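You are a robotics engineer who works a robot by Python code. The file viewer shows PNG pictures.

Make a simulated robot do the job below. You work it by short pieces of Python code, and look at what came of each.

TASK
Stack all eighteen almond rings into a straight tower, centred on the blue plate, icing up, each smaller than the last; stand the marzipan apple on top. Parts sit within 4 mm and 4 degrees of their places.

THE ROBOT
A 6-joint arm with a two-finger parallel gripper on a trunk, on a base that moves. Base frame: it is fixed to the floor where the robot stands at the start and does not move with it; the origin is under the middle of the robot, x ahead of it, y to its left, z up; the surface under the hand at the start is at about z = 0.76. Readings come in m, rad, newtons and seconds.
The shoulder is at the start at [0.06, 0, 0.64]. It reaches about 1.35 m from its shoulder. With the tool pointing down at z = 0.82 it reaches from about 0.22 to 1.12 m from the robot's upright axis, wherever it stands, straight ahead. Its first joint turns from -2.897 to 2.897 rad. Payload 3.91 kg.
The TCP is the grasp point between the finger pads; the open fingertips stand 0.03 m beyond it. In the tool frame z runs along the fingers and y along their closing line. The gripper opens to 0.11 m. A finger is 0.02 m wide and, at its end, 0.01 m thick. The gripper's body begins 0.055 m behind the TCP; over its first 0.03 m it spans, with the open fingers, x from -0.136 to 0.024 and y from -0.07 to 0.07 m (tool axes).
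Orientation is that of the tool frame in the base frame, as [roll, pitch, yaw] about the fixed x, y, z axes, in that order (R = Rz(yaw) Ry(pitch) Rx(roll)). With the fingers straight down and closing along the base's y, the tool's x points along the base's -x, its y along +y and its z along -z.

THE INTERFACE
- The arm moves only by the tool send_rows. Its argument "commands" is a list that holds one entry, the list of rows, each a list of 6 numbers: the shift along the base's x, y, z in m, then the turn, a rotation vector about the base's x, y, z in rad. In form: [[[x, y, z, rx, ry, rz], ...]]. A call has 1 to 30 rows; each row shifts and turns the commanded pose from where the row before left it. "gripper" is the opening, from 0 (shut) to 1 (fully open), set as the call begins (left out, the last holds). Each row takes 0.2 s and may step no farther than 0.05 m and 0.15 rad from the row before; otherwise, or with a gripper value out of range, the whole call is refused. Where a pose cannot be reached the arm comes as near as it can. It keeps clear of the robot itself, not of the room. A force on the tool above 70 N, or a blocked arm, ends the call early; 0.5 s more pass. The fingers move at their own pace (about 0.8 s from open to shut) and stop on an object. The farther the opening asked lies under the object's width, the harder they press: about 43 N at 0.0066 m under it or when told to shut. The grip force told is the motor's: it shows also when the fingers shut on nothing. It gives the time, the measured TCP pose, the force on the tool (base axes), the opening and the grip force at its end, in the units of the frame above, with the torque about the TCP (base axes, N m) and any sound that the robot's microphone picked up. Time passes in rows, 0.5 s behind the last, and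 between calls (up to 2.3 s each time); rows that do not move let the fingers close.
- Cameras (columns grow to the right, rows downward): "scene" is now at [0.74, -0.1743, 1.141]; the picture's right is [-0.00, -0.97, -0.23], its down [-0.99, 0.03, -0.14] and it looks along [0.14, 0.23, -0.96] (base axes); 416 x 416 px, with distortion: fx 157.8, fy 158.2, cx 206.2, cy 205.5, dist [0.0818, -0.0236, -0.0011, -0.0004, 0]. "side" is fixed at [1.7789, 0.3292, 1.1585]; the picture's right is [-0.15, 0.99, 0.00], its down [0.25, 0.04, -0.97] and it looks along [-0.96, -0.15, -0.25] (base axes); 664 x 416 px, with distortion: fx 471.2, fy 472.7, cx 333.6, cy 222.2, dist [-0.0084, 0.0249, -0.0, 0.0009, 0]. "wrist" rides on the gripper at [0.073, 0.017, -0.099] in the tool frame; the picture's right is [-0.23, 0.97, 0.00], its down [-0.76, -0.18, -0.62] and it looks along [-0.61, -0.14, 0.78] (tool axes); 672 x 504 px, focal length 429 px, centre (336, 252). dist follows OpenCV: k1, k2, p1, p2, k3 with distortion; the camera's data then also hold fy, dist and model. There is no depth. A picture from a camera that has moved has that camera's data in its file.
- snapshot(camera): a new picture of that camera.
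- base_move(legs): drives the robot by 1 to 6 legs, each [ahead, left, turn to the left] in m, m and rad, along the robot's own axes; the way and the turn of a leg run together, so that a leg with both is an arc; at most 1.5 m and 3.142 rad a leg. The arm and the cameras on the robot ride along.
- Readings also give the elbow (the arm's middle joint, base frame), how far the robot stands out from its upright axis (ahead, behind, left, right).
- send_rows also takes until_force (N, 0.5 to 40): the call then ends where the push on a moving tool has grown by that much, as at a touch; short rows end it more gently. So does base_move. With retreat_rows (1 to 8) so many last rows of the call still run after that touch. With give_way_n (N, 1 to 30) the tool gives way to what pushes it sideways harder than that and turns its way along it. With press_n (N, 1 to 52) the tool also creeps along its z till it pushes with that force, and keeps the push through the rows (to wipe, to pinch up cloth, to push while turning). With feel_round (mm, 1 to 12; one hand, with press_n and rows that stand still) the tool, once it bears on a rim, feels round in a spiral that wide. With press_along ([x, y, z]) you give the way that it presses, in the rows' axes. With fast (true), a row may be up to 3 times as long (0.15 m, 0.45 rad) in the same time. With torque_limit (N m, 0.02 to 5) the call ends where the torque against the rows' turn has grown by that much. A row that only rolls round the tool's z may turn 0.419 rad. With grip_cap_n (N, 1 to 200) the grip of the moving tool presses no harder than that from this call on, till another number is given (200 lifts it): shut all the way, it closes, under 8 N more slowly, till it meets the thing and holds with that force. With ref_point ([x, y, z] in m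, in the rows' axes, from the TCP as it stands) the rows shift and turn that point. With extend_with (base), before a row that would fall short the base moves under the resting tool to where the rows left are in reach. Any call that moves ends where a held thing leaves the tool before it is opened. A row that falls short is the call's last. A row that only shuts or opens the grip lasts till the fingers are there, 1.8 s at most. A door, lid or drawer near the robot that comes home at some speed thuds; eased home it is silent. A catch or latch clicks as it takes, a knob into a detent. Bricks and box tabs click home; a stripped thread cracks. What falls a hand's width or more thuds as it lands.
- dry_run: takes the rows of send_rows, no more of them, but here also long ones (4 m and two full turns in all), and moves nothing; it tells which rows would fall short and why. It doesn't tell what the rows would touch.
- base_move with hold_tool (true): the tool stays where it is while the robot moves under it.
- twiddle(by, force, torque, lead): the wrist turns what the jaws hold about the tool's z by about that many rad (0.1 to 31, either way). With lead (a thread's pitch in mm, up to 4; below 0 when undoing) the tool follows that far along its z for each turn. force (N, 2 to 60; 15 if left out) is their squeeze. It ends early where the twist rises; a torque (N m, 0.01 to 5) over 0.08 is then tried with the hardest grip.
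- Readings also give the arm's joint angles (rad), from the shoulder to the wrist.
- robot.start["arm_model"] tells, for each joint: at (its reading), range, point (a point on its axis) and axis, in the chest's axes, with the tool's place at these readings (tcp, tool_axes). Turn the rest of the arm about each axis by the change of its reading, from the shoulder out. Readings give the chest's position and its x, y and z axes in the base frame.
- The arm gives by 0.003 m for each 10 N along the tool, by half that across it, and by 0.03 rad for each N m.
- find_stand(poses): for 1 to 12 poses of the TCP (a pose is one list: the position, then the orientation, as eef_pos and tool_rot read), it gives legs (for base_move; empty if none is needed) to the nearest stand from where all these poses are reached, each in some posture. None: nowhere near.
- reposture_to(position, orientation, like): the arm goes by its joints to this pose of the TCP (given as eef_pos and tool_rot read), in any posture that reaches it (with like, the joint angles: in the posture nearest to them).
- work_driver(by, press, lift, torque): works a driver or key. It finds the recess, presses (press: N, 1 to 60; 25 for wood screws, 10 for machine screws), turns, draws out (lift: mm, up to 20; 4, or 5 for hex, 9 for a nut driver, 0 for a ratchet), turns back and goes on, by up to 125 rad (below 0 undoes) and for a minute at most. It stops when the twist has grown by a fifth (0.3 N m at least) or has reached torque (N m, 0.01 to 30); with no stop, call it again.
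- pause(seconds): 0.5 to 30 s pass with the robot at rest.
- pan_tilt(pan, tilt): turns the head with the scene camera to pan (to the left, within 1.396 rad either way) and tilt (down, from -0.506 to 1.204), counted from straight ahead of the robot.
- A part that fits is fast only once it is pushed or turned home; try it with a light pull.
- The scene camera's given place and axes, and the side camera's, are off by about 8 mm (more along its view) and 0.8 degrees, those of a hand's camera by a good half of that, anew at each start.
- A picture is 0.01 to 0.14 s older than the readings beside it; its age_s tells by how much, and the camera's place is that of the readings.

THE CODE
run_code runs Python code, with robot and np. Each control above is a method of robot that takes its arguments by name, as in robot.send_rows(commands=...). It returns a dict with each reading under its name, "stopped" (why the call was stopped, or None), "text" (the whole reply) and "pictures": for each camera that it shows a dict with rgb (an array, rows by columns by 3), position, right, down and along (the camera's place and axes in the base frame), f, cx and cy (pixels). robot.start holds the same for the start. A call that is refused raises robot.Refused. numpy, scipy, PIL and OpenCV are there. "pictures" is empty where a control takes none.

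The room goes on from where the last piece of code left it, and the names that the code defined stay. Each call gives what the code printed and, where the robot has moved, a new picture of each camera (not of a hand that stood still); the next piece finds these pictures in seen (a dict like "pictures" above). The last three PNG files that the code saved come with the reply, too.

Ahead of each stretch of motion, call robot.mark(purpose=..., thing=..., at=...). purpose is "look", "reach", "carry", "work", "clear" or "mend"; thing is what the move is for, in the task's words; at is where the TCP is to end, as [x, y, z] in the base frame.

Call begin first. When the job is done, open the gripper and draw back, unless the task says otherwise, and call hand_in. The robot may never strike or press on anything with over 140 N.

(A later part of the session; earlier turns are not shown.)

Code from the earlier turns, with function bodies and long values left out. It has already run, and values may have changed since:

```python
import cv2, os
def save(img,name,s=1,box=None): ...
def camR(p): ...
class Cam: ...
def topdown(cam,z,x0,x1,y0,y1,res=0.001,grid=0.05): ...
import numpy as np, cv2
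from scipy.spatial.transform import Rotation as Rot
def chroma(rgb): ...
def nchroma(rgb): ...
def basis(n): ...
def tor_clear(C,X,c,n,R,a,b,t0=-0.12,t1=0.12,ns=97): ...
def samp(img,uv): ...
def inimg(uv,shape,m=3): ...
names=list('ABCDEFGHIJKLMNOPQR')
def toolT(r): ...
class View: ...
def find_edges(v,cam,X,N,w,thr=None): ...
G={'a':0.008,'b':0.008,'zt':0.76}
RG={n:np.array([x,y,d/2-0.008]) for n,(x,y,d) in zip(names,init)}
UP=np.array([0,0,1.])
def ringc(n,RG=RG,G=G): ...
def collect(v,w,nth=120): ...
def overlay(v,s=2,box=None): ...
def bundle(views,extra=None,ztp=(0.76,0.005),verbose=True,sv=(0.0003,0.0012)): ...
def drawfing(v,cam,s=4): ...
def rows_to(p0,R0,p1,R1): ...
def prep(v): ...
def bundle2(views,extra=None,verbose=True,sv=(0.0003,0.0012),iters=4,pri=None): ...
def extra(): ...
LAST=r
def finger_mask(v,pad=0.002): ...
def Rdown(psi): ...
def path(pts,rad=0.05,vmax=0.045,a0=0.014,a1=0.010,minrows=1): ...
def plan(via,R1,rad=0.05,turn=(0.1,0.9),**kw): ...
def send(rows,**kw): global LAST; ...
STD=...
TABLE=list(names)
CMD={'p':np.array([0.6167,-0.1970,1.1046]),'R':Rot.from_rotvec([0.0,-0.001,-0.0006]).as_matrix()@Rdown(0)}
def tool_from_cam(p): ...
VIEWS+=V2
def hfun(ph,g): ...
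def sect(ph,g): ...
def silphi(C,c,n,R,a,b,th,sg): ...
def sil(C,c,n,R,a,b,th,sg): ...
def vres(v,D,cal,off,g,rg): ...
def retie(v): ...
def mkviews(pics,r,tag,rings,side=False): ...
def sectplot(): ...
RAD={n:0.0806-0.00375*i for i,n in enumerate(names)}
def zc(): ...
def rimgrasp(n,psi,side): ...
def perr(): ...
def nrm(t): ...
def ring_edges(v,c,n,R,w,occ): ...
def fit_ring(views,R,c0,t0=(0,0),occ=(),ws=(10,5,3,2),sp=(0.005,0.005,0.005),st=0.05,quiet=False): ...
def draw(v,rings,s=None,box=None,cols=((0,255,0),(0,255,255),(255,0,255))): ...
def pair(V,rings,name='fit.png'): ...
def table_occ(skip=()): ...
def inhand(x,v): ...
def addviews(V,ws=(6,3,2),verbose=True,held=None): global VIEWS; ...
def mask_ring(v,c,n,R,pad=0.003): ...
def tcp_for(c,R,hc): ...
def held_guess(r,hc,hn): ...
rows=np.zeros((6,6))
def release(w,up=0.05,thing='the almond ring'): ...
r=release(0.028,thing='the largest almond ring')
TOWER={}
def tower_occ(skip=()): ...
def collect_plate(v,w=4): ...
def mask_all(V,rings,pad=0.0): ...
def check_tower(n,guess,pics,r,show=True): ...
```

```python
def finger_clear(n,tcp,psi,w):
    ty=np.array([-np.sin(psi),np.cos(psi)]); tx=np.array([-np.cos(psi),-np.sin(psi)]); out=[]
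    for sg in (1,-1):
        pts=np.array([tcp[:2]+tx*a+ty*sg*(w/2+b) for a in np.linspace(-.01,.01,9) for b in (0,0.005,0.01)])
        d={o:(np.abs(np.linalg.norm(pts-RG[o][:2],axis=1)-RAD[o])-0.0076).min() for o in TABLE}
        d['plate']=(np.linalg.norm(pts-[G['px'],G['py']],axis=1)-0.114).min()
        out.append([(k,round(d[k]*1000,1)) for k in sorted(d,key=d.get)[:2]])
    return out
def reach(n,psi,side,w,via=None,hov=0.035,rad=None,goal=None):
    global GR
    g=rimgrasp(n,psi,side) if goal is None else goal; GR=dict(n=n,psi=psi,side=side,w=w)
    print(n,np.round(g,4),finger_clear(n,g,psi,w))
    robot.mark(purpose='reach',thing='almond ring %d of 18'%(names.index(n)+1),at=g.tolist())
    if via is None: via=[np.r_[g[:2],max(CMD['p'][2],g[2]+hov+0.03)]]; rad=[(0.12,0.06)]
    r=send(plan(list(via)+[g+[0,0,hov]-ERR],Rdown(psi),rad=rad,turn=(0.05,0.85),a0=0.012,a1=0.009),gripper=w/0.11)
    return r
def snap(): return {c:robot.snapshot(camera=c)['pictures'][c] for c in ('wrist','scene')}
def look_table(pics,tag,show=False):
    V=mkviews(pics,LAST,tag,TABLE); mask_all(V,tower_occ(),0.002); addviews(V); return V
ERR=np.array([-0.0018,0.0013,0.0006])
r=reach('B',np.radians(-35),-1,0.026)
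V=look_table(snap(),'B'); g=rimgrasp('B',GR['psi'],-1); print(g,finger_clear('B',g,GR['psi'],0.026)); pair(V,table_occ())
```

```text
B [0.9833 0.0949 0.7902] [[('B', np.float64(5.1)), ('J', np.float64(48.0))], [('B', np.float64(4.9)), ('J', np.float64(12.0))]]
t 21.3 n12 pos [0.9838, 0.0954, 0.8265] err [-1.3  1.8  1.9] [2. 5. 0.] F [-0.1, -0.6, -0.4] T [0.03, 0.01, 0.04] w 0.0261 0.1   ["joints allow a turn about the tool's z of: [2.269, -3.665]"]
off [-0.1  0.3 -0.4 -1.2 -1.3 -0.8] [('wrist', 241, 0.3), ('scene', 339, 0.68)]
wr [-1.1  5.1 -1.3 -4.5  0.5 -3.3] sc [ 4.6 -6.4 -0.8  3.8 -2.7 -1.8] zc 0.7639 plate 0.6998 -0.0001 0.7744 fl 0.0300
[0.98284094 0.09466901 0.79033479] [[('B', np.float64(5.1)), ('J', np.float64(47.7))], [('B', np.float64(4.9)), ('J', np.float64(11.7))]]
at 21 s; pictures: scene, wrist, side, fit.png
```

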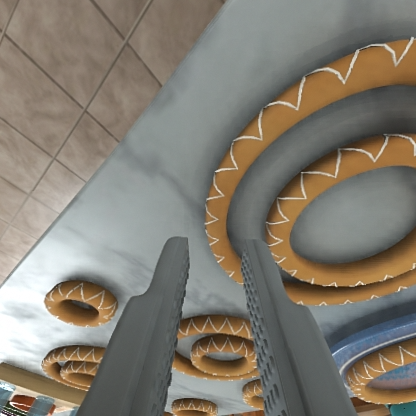

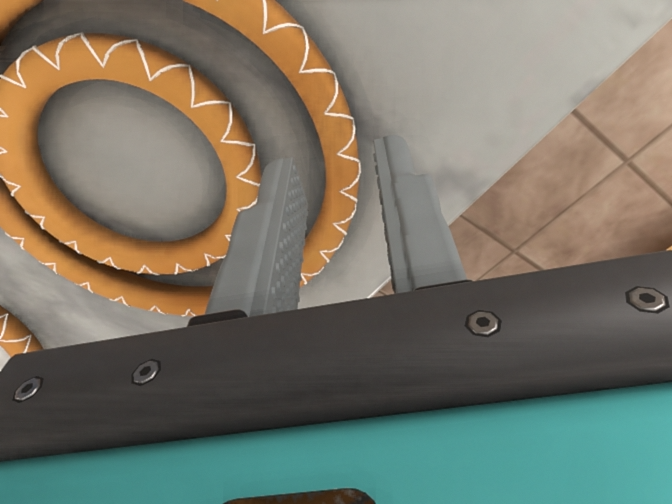

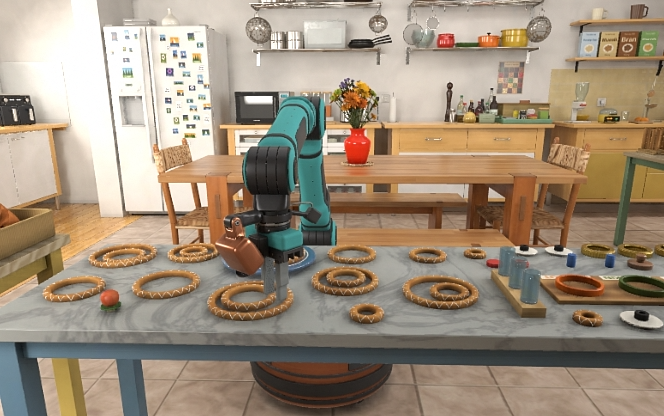

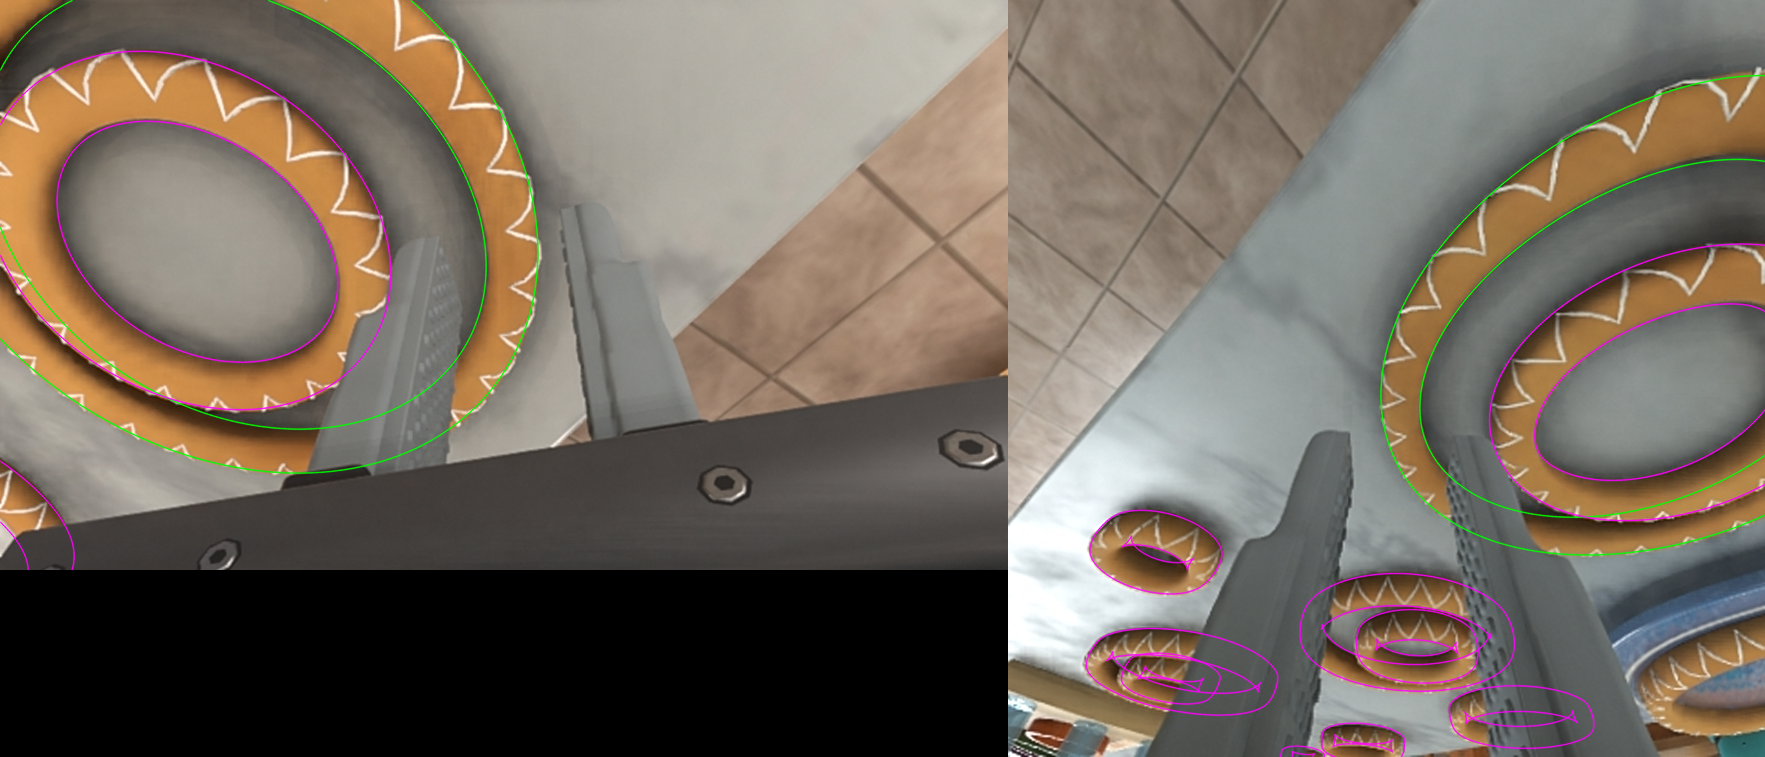

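```python
def verr(V): return np.array(LAST['eef_pos'])+V[0].off[:3]-CMD['p']
def grasp(V,cap=25,goal=None):
    global HELD
    n=GR['n']; g=rimgrasp(n,GR['psi'],GR['side']) if goal is None else goal; e=verr(V); d=g-e-CMD['p']
    robot.mark(purpose='reach',thing='almond ring %d of 18'%(names.index(n)+1),at=g.tolist())
    r=send(plan([CMD['p']+d*[1,1,0.5],CMD['p']+d],CMD['R'],rad=0.008,a0=0.008,a1=0.005))
    assert not r['stopped'] and abs(r['force'][2])<3, 'touch on the way down'
    r=send([[0]*6],gripper=0.0,grip_cap_n=cap)
    TABLE.remove(n); Vt=mkviews(snap(),LAST,n+'g',TABLE)
    x=fit_ring(Vt,RAD[n],ringc(n),occ=table_occ()+tower_occ(),st=0.015,sp=(0.004,0.004,0.002)); hc,hn=inhand(x,Vt[0])
    HELD=dict(n=n,hc=hc,hn=hn); print('  in hand',np.round(hc*1000,1),np.round(hn,3))
    return Vt,x
PITCH=0.0135
def seat_of(n):
    prev=TOWER[names[names.index(n)-1]]
    return np.array([G['px'],G['py'],prev[2]+PITCH])
def carry(psi,hov=0.016,clear=0.035,via=None,rad=None,R1=None):
    n=HELD['n']; R1=Rdown(psi) if R1 is None else R1; tp=seat_of(n)-R1@HELD['hc']; p=CMD['p']
    robot.mark(purpose='carry',thing='almond ring %d of 18, onto the tower'%(names.index(n)+1),at=tp.tolist())
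    top=tp[2]+hov+clear
    if via is None: via=[np.r_[p[:2],top],np.r_[tp[:2]-ERR[:2],top]]; rad=[(0.05,0.06),(0.06,clear)]
    rows=plan(list(via)+[tp+[0,0,hov]-ERR],R1,rad=rad,turn=(0.2,0.85),vmax=0.04,a0=0.008,a1=0.007)
    return send(rows)
def measure_held(pics,show=True):
    n=HELD['n']; c0,t0=held_guess(LAST,HELD['hc'],HELD['hn'])
    Vb=mkviews(pics,LAST,n+'p',TABLE); mask_all(Vb,tower_occ(),0.001); addviews(Vb,held=(c0,nrm(t0),RAD[n]))
    Vt=mkviews(pics,LAST,n+'p',TABLE)
    for a,b in zip(Vt,Vb): a.off=b.off
    x=fit_ring(Vt,RAD[n],c0+Vb[0].off[:3],t0,occ=table_occ()+tower_occ(),ws=(6,4,3,2),st=0.015,sp=(0.002,0.002,0.002)); hc,hn=inhand(x,Vt[0])
    print('  in hand',np.round(hc*1000,1),np.round(hn,3),'to seat',np.round((seat_of(n)-x[:3])*1000,1))
    if show: pair(Vt,[(x[:3],nrm(x[3:]),RAD[n])]+tower_occ()[-1:])
    return x,Vt
Vt,x=grasp(V)
if 0.010<LAST['gripper_width']<0.017:
    carry(GR['psi']); x,Vt=measure_held(snap())
```

```text
t 22.8 n5 pos [0.9827, 0.0938, 0.7913] err [-1.5  1.2  2.4] [2. 5. 0.] F [0.2, -0.9, 1.1] T [-0.04, -0.02, 0.01] w 0.0261 0.0   ["joints allow a turn about the tool's z of: [2.269, -3.665]"]
t 24.0 n1 pos [0.9827, 0.094, 0.7917] err [-1.5  1.4  2.8] [2. 2. 0.] F [0.0, -0.6, 0.4] T [-0.24, 0.06, 0.03] w 0.0132 25.2   ['mean force: [0.37, -0.06, 0.71]', "joints allow a turn about the tool's z of: [2.269, -3.665]"]
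  ring [934.8  34.2 764.7] tilt deg [ 0.19 -0.1 ] sd [0.09 0.05 0.11] [0.09 0.08] [(78, 0.24), (112, 0.83)]
  in hand [  4.9 -76.5  27. ] [-0.001  0.001 -1.   ]
t 27.1 n13 pos [0.7479, 0.0601, 0.8376] err [-1.6  1.7  1.7] [-1.  1. -2.] F [0.4, -0.5, -1.3] T [0.04, -0.02, 0.0] w 0.0132 24.6   ["joints allow a turn about the tool's z of: [2.269, -3.665]"]
off [-0.3 -0.2  0.5  0.1 -1.   2.4] [('wrist', 58, 0.97), ('scene', 223, 0.38)]
wr [-1.2  5.1 -1.2 -4.8  1.  -3.6] sc [ 4.5 -6.4 -0.9  4.2 -2.4 -2.5] zc 0.7638 plate 0.6999 -0.0002 0.7744 fl 0.0300
  ring [700.2   0.  811.1] tilt deg [-0.46  0.47] sd [0.14 0.08 0.14] [0.1  0.09] [(90, 0.16), (78, 0.77)]
  in hand [  4.5 -76.2  27.1] [ 0.011  0.001 -1.   ] to seat [ -0.4  -0.2 -17.5]
at 27 s; pictures: scene, wrist, side, fit.png
```

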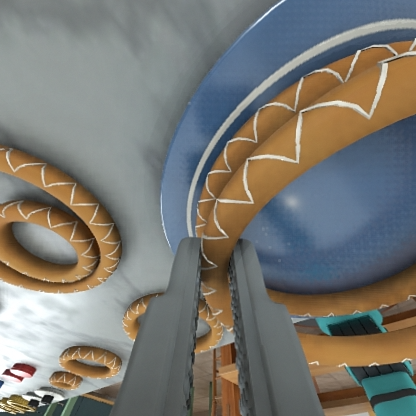

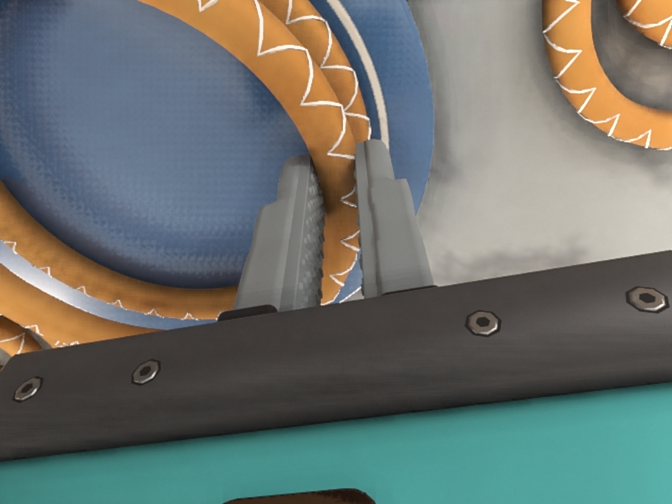

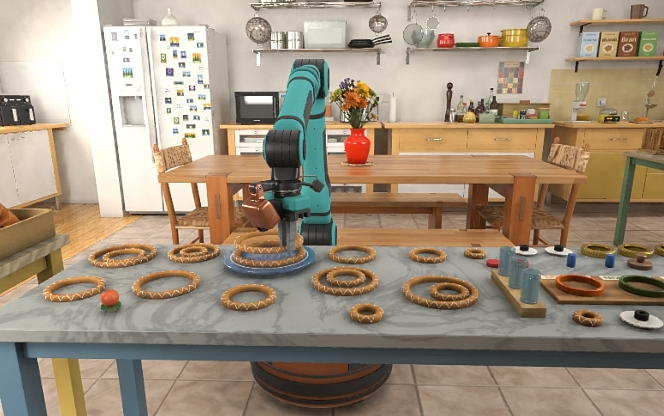

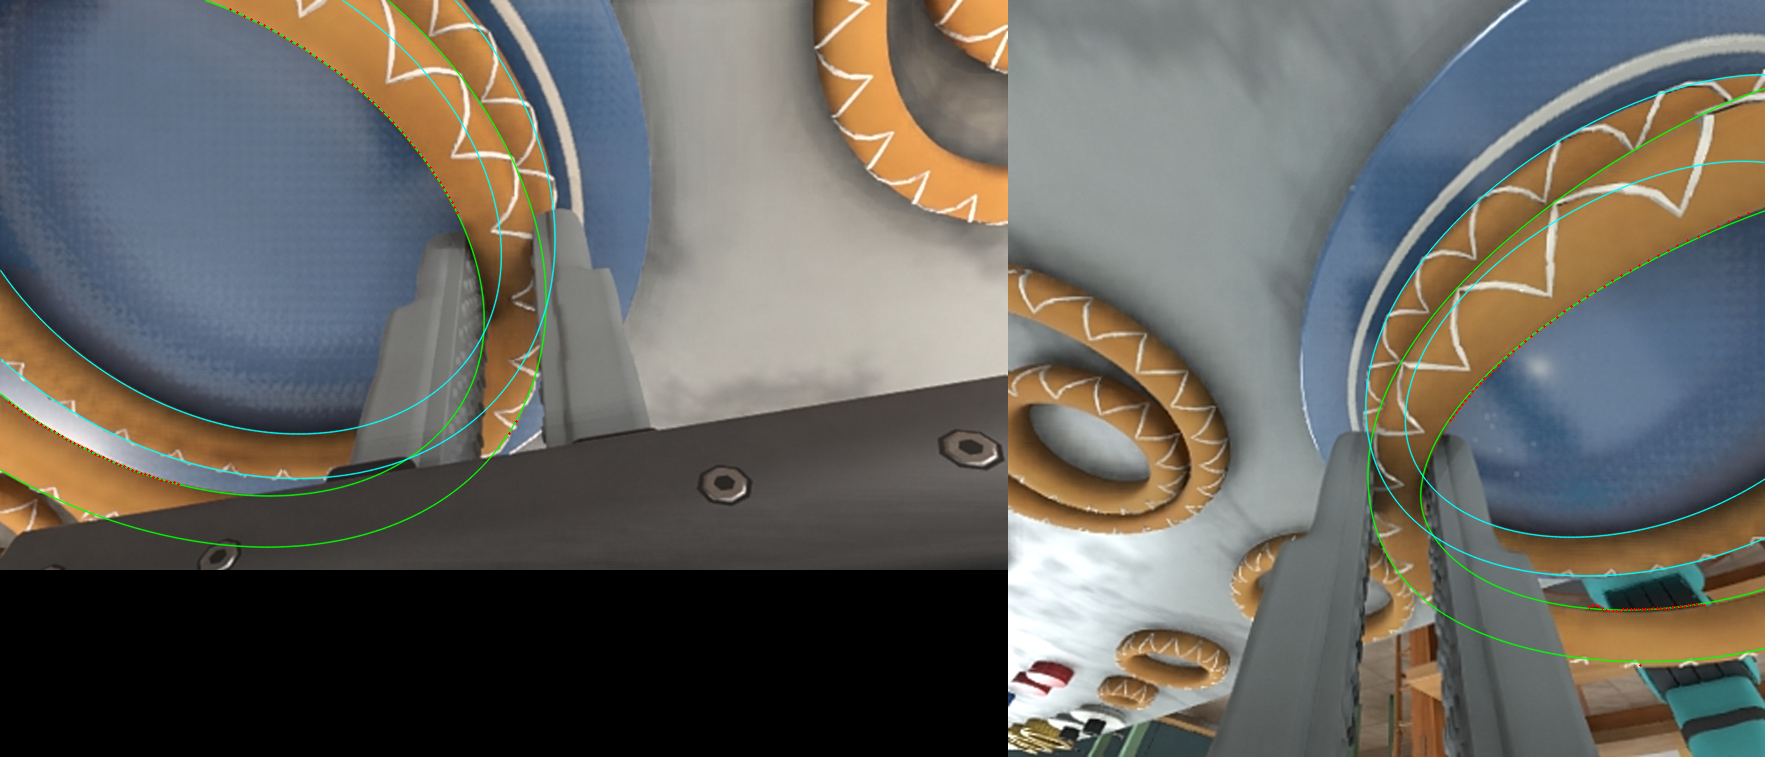

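```python
def lower(x,over=0.003,uf=2.5,tiltfix=False):
    n=HELD['n']; e0=perr(); d=seat_of(n)-x[:3]; h=-d[2]-0.0016
    robot.mark(purpose='carry',thing='almond ring %d of 18, onto the tower'%(names.index(n)+1),at=(np.array(LAST['eef_pos'])+d).tolist())
    k=int(np.ceil(h/0.0042)); w=np.ones(k); w[0]=0.8; w[-1]=0.6; w*=h/w.sum()
    m=int(np.ceil((0.0016+over)/0.0008)); rows=np.zeros((k+m,6)); rows[:k,2]=-w; rows[k:,2]=-0.0008
    j=max(1,min(3,k-1)); rows[:j,:2]=d[:2]/j
    R0=CMD['R'].copy(); r=send(rows,until_force=uf)
    if r['stopped']: CMD['p']=np.array(r['eef_pos'])-e0; CMD['R']=R0
    Rt,pt=toolT(r); print('  ring at touch',np.round((x[:3]+pt-(np.array(PREV_POS)))*1000,1))
    return r
def place(x,wrel=0.028,up=0.05):
    global PREV_POS
    n=HELD['n']; PREV_POS=LAST['eef_pos']; s=seat_of(n); r=lower(x)
    if not r['stopped'] or 'force' not in r['stopped']: print('NO TOUCH'); return
    zz=x[2]+r['eef_pos'][2]-PREV_POS[2]
    release(wrel,up,thing='almond ring %d of 18'%(names.index(n)+1))
    q=check_tower(n,np.r_[s[:2],zz],snap(),LAST); prev=TOWER[names[names.index(n)-1]]; print('  pitch %.1f'%((q[2]-prev[2])*1000))
    return q
STD.add("joints allow a turn about the tool's z of")
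q=place(x)
```

```text
t 29.7 n10 pos [0.7477, 0.0599, 0.8196] err [-1.4  1.7  4.4] [-1.  2. -2.] F [0.9, -0.4, 0.7] T [0.08, 0.01, -0.01] w 0.0132 24.6 STOP stopped in row 10: the force on the tool changed by as much as was asked; the commanded pose now lies on the row's line, as far along as the tool got ["stopped in row 10: the force on the tool changed by as much as was asked; the commanded pose now lies on the row's line, as far along as the tool got"]
  ring at touch [700.   -0.2 793.1]
t 31.7 n6 pos [0.7482, 0.0591, 0.8696] err [-1.1  0.9  1.7] [-2.  3. -2.] F [0.1, -0.4, -0.2] T [0.02, 0.01, 0.02] w 0.0282 0.1   
off [-0.4  0.5 -0.4  0.7  0.3  2.4] [('wrist', 214, 0.3), ('scene', 337, 0.31)]
wr [-1.4  5.1 -1.2 -4.9  1.4 -4. ] sc [ 4.6 -6.2 -0.8  4.3 -2.4 -2.9] zc 0.7639 plate 0.6998 -0.0002 0.7745 fl 0.0300
  ring [700.1  -0.5 793.1] tilt deg [0.16 0.09] sd [0.08 0.09 0.17] [0.13 0.13] [(96, 0.32), (113, 0.56)]
  plate pts [18, 38] off centre mm [ 0.3 -0.2] z over plate 18.6
  pitch 13.1
at 32 s; pictures: scene, wrist, side, fit.png
```

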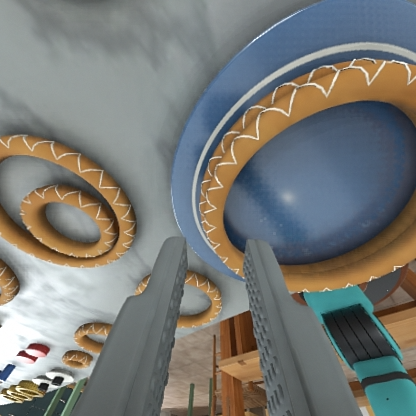

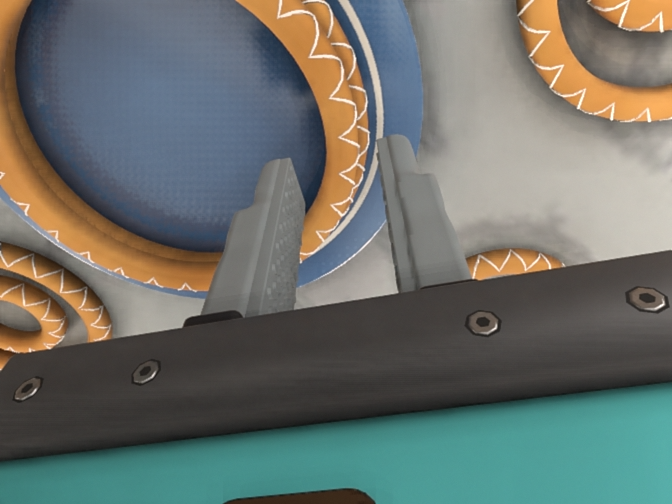

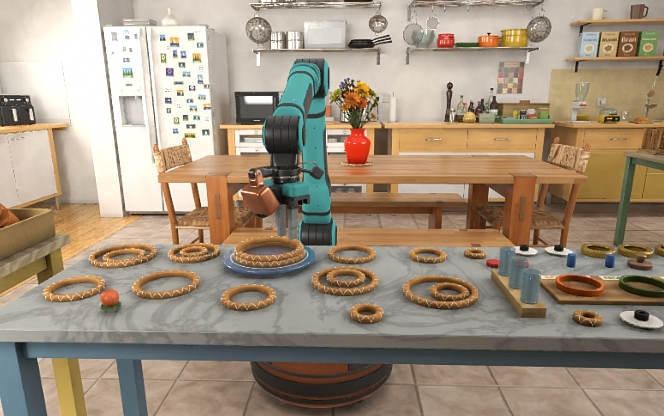

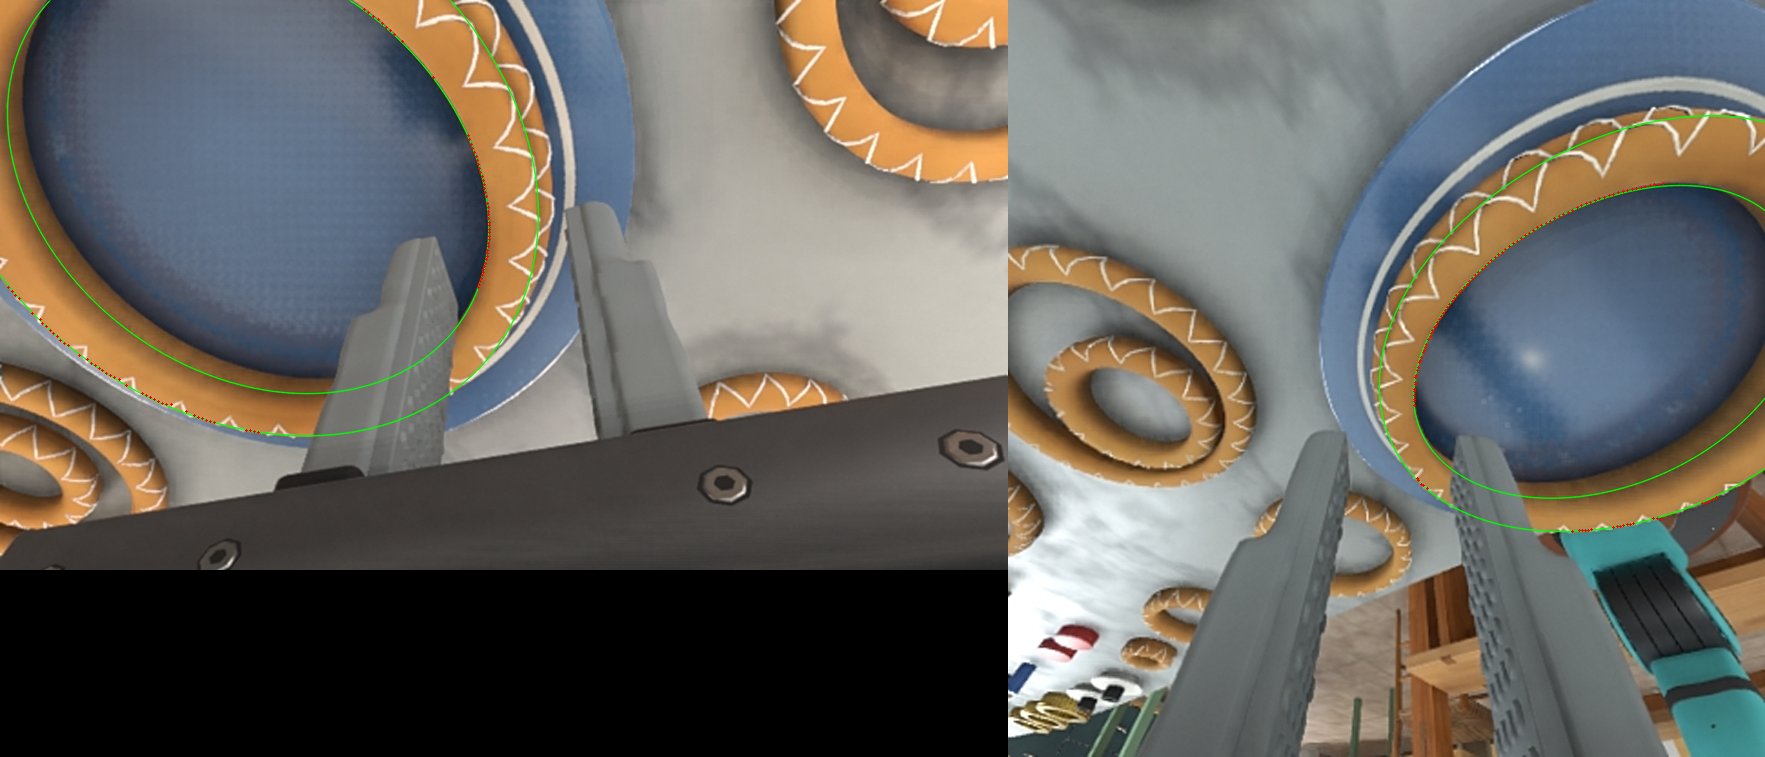

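```python
PITCH=0.013
def look_target(pics,show=False):
    """fit the target from these pictures alone; if it has moved, forget its old outlines"""
    n=GR['n']; Vb=mkviews(pics,LAST,n,[o for o in TABLE]); mask_all(Vb,tower_occ(),0.002)
    Vt=mkviews(pics,LAST,n,TABLE)
    x=fit_ring(Vt,RAD[n],ringc(n),occ=table_occ([n])+tower_occ(),ws=(14,8,4,2),st=0.003,sp=(0.01,0.01,0.001),quiet=True)
    d=x[:2]-RG[n][:2]; print('  target seen off the map by',np.round(d*1000,1))
    if np.linalg.norm(d)>0.0018:
        for v in VIEWS: v.obs=[o for o in v.obs if o[0]!=n]
        RG[n][:2]=x[:2]; print('  moved: renewed')
    addviews(Vb)
    if show: pair(Vb,[(ringc(n),UP,RAD[n])]+table_occ([n]),'tgt.png')
    return Vb
def fetch(n,psi,side,w,psi2=None,cap=25,minclear=1.5,**kw):
    reach(n,np.radians(psi),side,w,**kw); V=look_target(snap())
    g=rimgrasp(n,GR['psi'],side); fc=finger_clear(n,g,GR['psi'],w); print('  clear',fc)
    if min(f[0][1] for f in fc)<minclear: print('TIGHT'); return None,V
    Vt,x=grasp(V,cap)
    if not 0.010<LAST['gripper_width']<0.017: print('BAD WIDTH'); return None,V
    carry(np.radians(psi if psi2 is None else psi2)); return measure_held(snap())
def finger_clear(n,tcp,psi,w,_f=finger_clear): return [[(k,float(d)) for k,d in o] for o in _f(n,tcp,psi,w)]
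ERR=np.array([-0.0015,0.0013,0.0015])
for a in (-20,-30,-40,-50): print(a,finger_clear('C',rimgrasp('C',np.radians(a),1),np.radians(a),0.026))
x,Vt=fetch('C',-35,1,0.026,psi2=-10)
```

```text
-20 [[('C', 4.9), ('K', 11.1)], [('C', 5.1), ('K', 47.1)]]
-30 [[('C', 4.9), ('K', 12.1)], [('C', 5.1), ('K', 48.1)]]
-40 [[('C', 4.9), ('K', 12.7)], [('C', 5.1), ('K', 48.7)]]
-50 [[('C', 4.9), ('K', 12.8)], [('C', 5.1), ('K', 48.8)]]
C [ 0.6822 -0.4408  0.7903] [[('C', 4.9), ('K', 12.4)], [('C', 5.1), ('K', 48.4)]]
t 35.9 n16 pos [0.6816, -0.4419, 0.8242] err [-2.1  0.2  0.4] [-1. -0.  2.] F [0.1, -0.6, -0.2] T [0.0, 0.01, -0.01] w 0.0262 0.0   
  target seen off the map by [-1.1  0.2]
off [ 0.7  0.1 -0.3 -0.1 -1.  -0.8] [('wrist', 131, 1.1), ('scene', 360, 0.26)]
wr [-1.2  5.1 -1.2 -5.   0.7 -3.2] sc [ 4.5 -6.2 -0.8  4.4 -2.5 -2. ] zc 0.7639 plate 0.6997 -0.0002 0.7746 fl 0.0300
  clear [[('C', 4.9), ('K', 12.3)], [('C', 5.1), ('K', 48.3)]]
t 37.3 n5 pos [0.6812, -0.4398, 0.7921] err [-2.1  1.2  1.8] [-1. -0.  2.] F [0.6, -0.6, -0.1] T [-0.01, -0.04, -0.01] w 0.0262 0.1   
t 38.0 n1 pos [0.6814, -0.4397, 0.7923] err [-1.9  1.3  2. ] [0. 1. 2.] F [-0.4, -0.7, 1.7] T [-0.05, -0.02, 0.01] w 0.0159 24.1   ['mean force: [-0.01, 0.17, -0.13]']
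  ring [ 723.2 -380.6  764.6] tilt deg [-0.11 -0.28] sd [0.06 0.06 0.21] [0.28 0.17] [(55, 0.68), (125, 0.3)]
  in hand [-0.6 72.4 27.6] [-0.    -0.006 -1.   ]
t 42.5 n17 pos [0.6873, -0.0718, 0.8485] err [-0.8  0.9  0.2] [-3. -2. -2.] F [-0.1, 0.5, -1.1] T [-0.07, 0.03, -0.01] w 0.0157 24.1   
off [-0.1  0.3  0.3 -0.5 -0.1 -0.6] [('wrist', 427, 0.19), ('scene', 202, 0.26)]
wr [-1.3  5.  -1.2 -5.1  0.6 -3.2] sc [ 4.4 -6.2 -0.8  4.5 -2.4 -1.8] zc 0.7639 plate 0.6997 -0.0002 0.7745 fl 0.0300
  ring [700.4  -0.5 821.1] tilt deg [-0.27  0.12] sd [0.08 0.08 0.09] [0.08 0.1 ] [(37, 0.33), (128, 0.24)]
  in hand [-0.4 72.3 27.4] [ 0.003 -0.002 -1.   ] to seat [ -0.7   0.3 -15. ]
at 43 s; pictures: scene, wrist, side, fit.png
```

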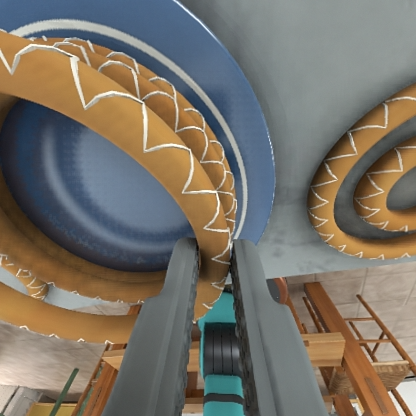

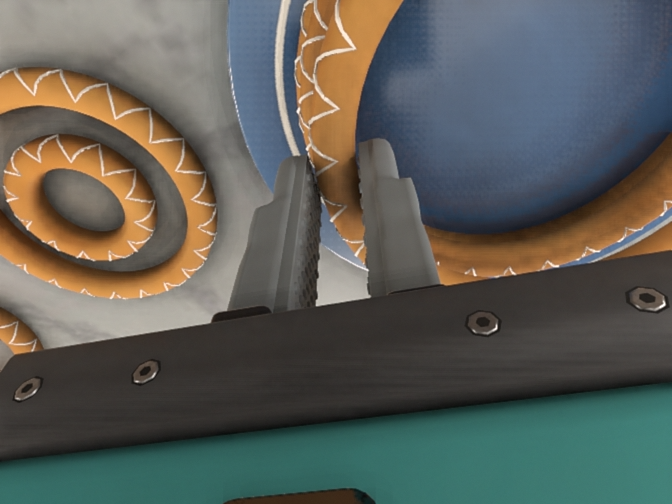

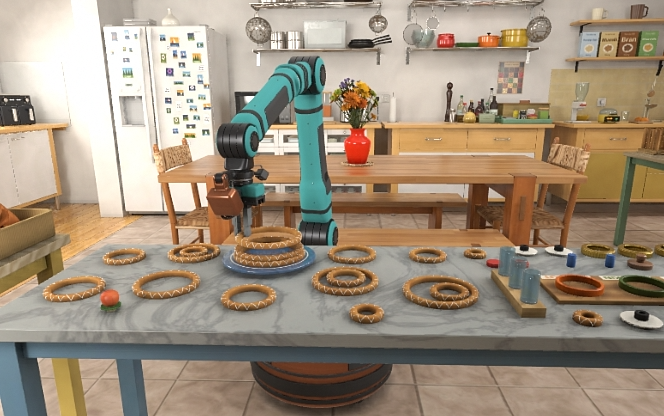

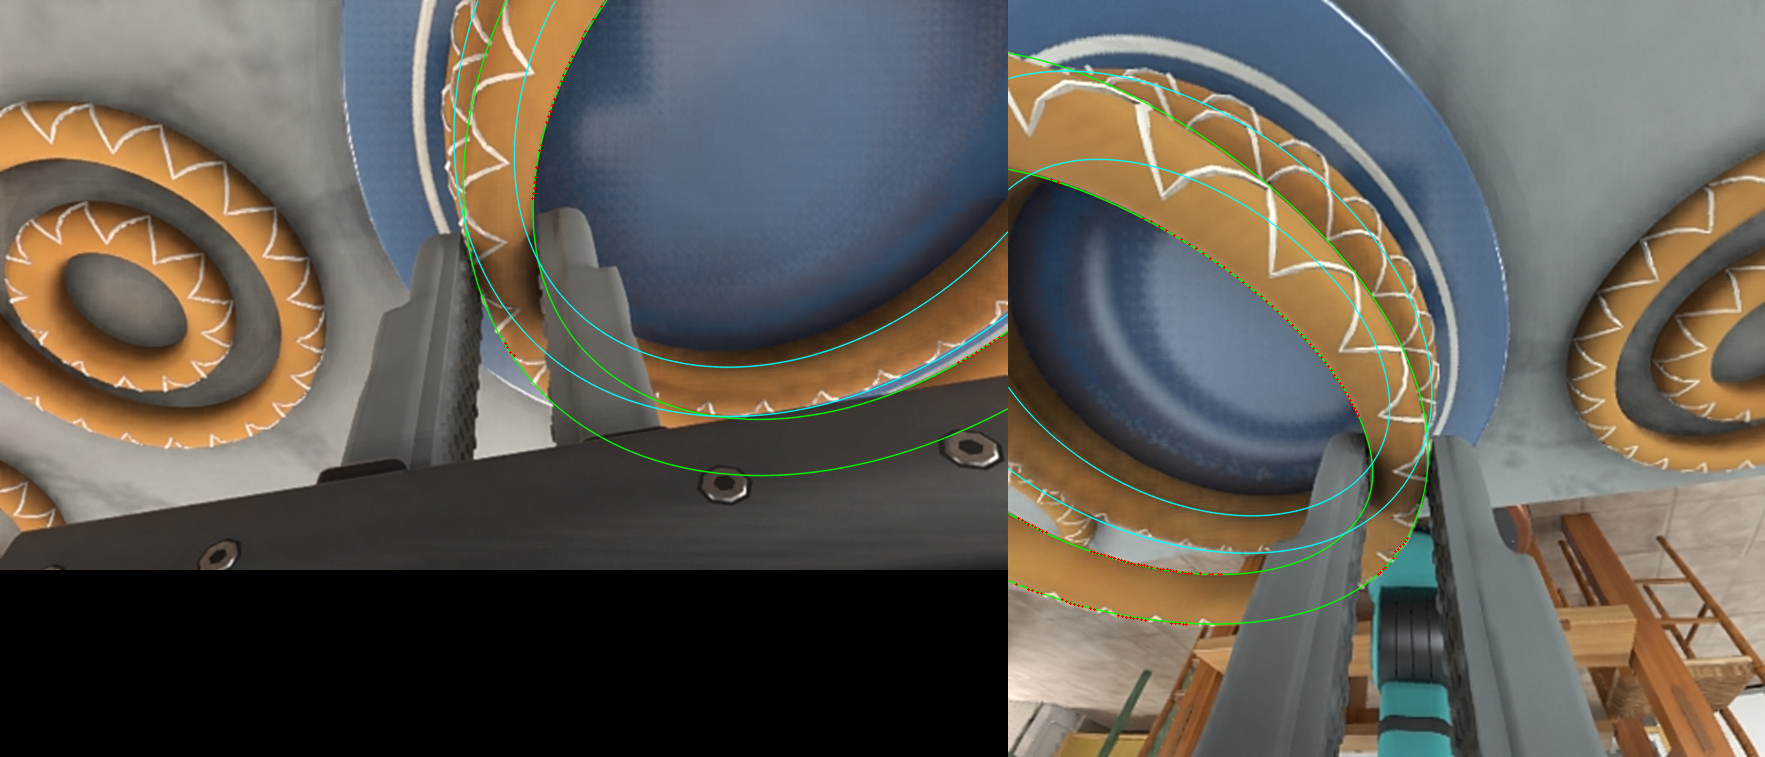

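```python
STD.add("stopped in row")
def send(rows,**kw):
    global LAST
    rows=np.asarray(rows,float); assert len(rows)<=30,len(rows)
    r=robot.send_rows(commands=[rows.tolist()],**kw); LAST=r
    for w in rows: CMD['p']=CMD['p']+w[:3]; CMD['R']=Rot.from_rotvec(w[3:]).as_matrix()@CMD['R']
    Rt,pt=toolT(r); ex=[l for l in r['text'].split('\n') if l.split(':')[0] not in STD and not l.startswith('stopped in') and not l.startswith('mean force')]
    print('t %.1f n%d'%(r['time'],len(rows)),r['eef_pos'],'err',np.round((pt-CMD['p'])*1000,1),np.round(Rot.from_matrix(Rt@CMD['R'].T).as_rotvec()*1000,0),'F',r['force'],'T',r['wrist_torque'],'w',r['gripper_width'],r['finger_force'],('STOP '+r['stopped'][:70]) if r['stopped'] else '',ex or '')
    return r
def rimgrasp(n,psi,side):
    ty=np.array([-np.sin(psi),np.cos(psi)]); q=RG[n][:2]-side*ty*(RAD[n]-0.0003)
    return np.array([q[0],q[1],zc()-0.004+0.03])
def good(q): return q is not None and np.linalg.norm(q[:2]-[G['px'],G['py']])<0.002 and np.abs(q[3:]).max()<0.025
q=place(x); os.replace('fit.png','placed.png')
if good(q): x,Vt=fetch('D',5,1,0.028)
```

```text
t 44.7 n10 [0.6866, -0.072, 0.8329] err [-0.8  0.4  2.8] [ 2. -0. -3.] F [-0.3, 0.1, 1.9] T [-0.04, 0.09, -0.03] w 0.0157 24.3  
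  ring at touch [699.7  -0.7 805.5]
NO TOUCH
at 45 s; pictures: scene, wrist, side
```

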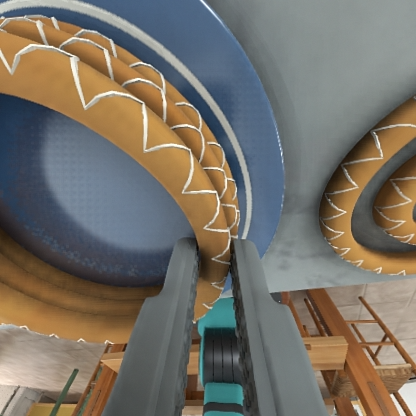

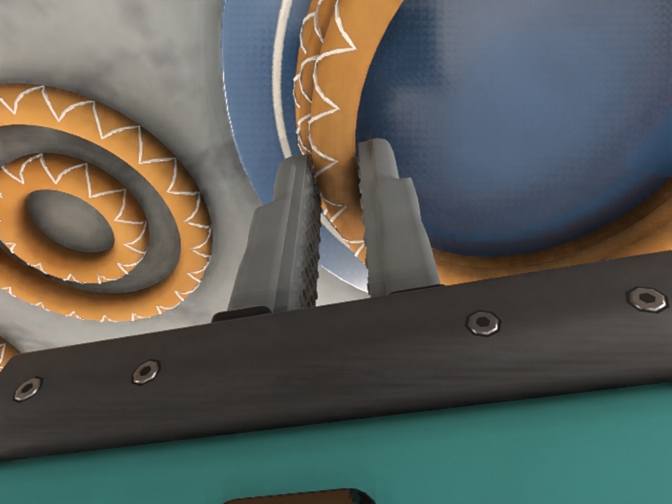

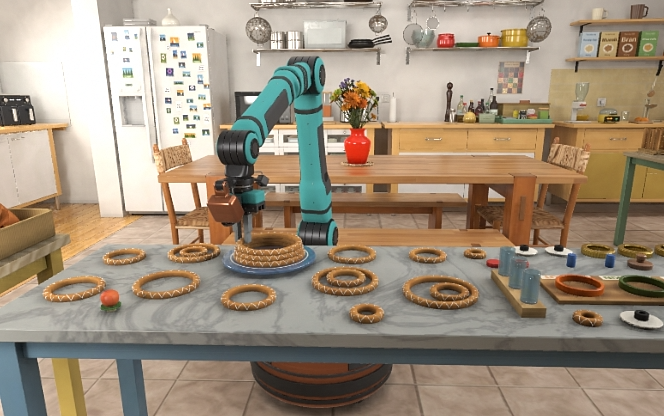

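```python
def release(w,up=0.05,thing='the almond ring',ease=0.0):
    tp=CMD['p']+[0,0,up]
    robot.mark(purpose='clear',thing=thing,at=tp.tolist())
    rise=plan([tp-[0,0,ease]],CMD['R'],a0=0.009,a1=0.012)
    head=np.zeros((1,6))
    if ease>0: head=np.zeros((3,6)); head[0,2]=ease
    return send(np.vstack([head,rise]),gripper=w/0.11)
def finish(n,zz,wrel,up,ease):
    s=seat_of(n); release(wrel,up,thing='almond ring %d of 18'%(names.index(n)+1),ease=ease)
    q=check_tower(n,np.r_[s[:2],zz],snap(),LAST); prev=TOWER[names[names.index(n)-1]]; print('  pitch %.1f'%((q[2]-prev[2])*1000)); os.replace('fit.png','placed.png')
    return q
def place(x,wrel=0.028,up=0.05):
    global PREV_POS
    n=HELD['n']; PREV_POS=LAST['eef_pos']; e0=perr(); f0=LAST['force'][2]; s=seat_of(n); r=lower(x,over=0.0035,uf=2.2)
    zz=x[2]+r['eef_pos'][2]-PREV_POS[2]; ease=0
    if not r['stopped']:
        lag=perr()[2]-e0[2]
        if lag<0.0015 or r['force'][2]-f0<0.8: print('NO TOUCH',lag); return
        ease=lag-0.0008
    if abs(zz-s[2])>0.0025: print('ODD HEIGHT',zz-s[2]); return
    return finish(n,zz,wrel,up,ease)
q=finish('C',0.8058,0.028,0.05,0.0018)
if good(q): x,Vt=fetch('D',5,1,0.028)
```

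```text
t 46.8 n8 [0.6861, -0.0713, 0.8809] err [-1.3  1.1  0.8] [ 2. -0. -3.] F [0.0, 0.2, 0.1] T [-0.02, -0.04, -0.01] w 0.0275 0.0  
off [-0.6  0.1  0.3 -0.1 -0.4 -0.7] [('wrist', 478, 0.24), ('scene', 308, 0.23)]
wr [-1.3  5.  -1.2 -5.6  0.7 -3.2] sc [ 4.4 -6.2 -0.9  4.8 -2.3 -1.8] zc 0.7639 plate 0.6998 -0.0002 0.7745 fl 0.0300
  ring [698.9  -0.6 805.4] tilt deg [-0.23 -0.32] sd [0.07 0.08 0.17] [0.12 0.21] [(59, 0.26), (108, 0.22)]
  plate pts [19, 39] off centre mm [-0.9 -0.4] z over plate 30.9
  pitch 12.2
D [0.85   0.3383 0.7899] [[('D', 5.8), ('N', 23.5)], [('D', 6.1), ('E', 40.1)]]
t 50.9 n15 [0.8508, 0.3378, 0.825] err [-0.7  0.8  1.6] [-0. -0.  0.] F [0.5, -0.1, 0.0] T [-0.03, -0.04, 0.0] w 0.0275 0.1  
  target seen off the map by [ 0.7 -1.6]
off [-0.6  0.5 -0.4 -1.1  0.3 -0.8] [('wrist', 364, 0.28), ('scene', 511, 0.28)]
wr [-1.2  5.  -1.1 -5.6  0.1 -2.8] sc [ 4.4 -6.2 -0.9  4.8 -2.5 -1.3] zc 0.7639 plate 0.7000 -0.0003 0.7745 fl 0.0300
  clear [[('D', 5.8), ('N', 23.4)], [('D', 6.1), ('E', 39.3)]]
t 52.5 n5 [0.8504, 0.3378, 0.7903] err [-1.2  1.7  1.6] [-2. -0.  0.] F [1.1, 0.8, 0.6] T [0.01, 0.0, 0.01] w 0.0275 0.2  
t 53.3 n1 [0.8501, 0.3373, 0.7906] err [-1.5  1.2  1.9] [-4.  1.  1.] F [-0.7, -0.7, 0.0] T [0.02, -0.04, 0.01] w 0.0156 22.6  
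  ring [845.8 405.8 764.4] tilt deg [-0.   -0.18] sd [0.05 0.05 0.09] [0.08 0.11] [(63, 0.38), (173, 0.35)]
  in hand [-1.8 68.7 26. ] [ 0.001 -0.007 -1.   ]
t 58.3 n19 [0.703, -0.0684, 0.8598] err [-2.6  1.9  1. ] [-4.  1.  1.] F [0.1, 0.9, -0.6] T [-0.05, 0.0, 0.0] w 0.0155 22.3  
off [ 0.3 -0.4 -0.1 -1.   0.9 -0.3] [('wrist', 275, 0.21), ('scene', 213, 0.2)]
wr [-1.3  5.  -1.1 -5.6  0.  -2.8] sc [ 4.4 -6.2 -0.9  4.8 -2.4 -1.2] zc 0.7639 plate 0.6999 -0.0003 0.7746 fl 0.0300
  ring [699.3  -0.5 833.5] tilt deg [-0.33  0.02] sd [0.09 0.11 0.14] [0.09 0.14] [(33, 0.19), (68, 0.27)]
  in hand [-2.1 68.5 26. ] [ 0.008 -0.004 -1.   ] to seat [  0.6   0.2 -15.1]
at 58 s; pictures: scene, wrist, side, placed.png, fit.png
```

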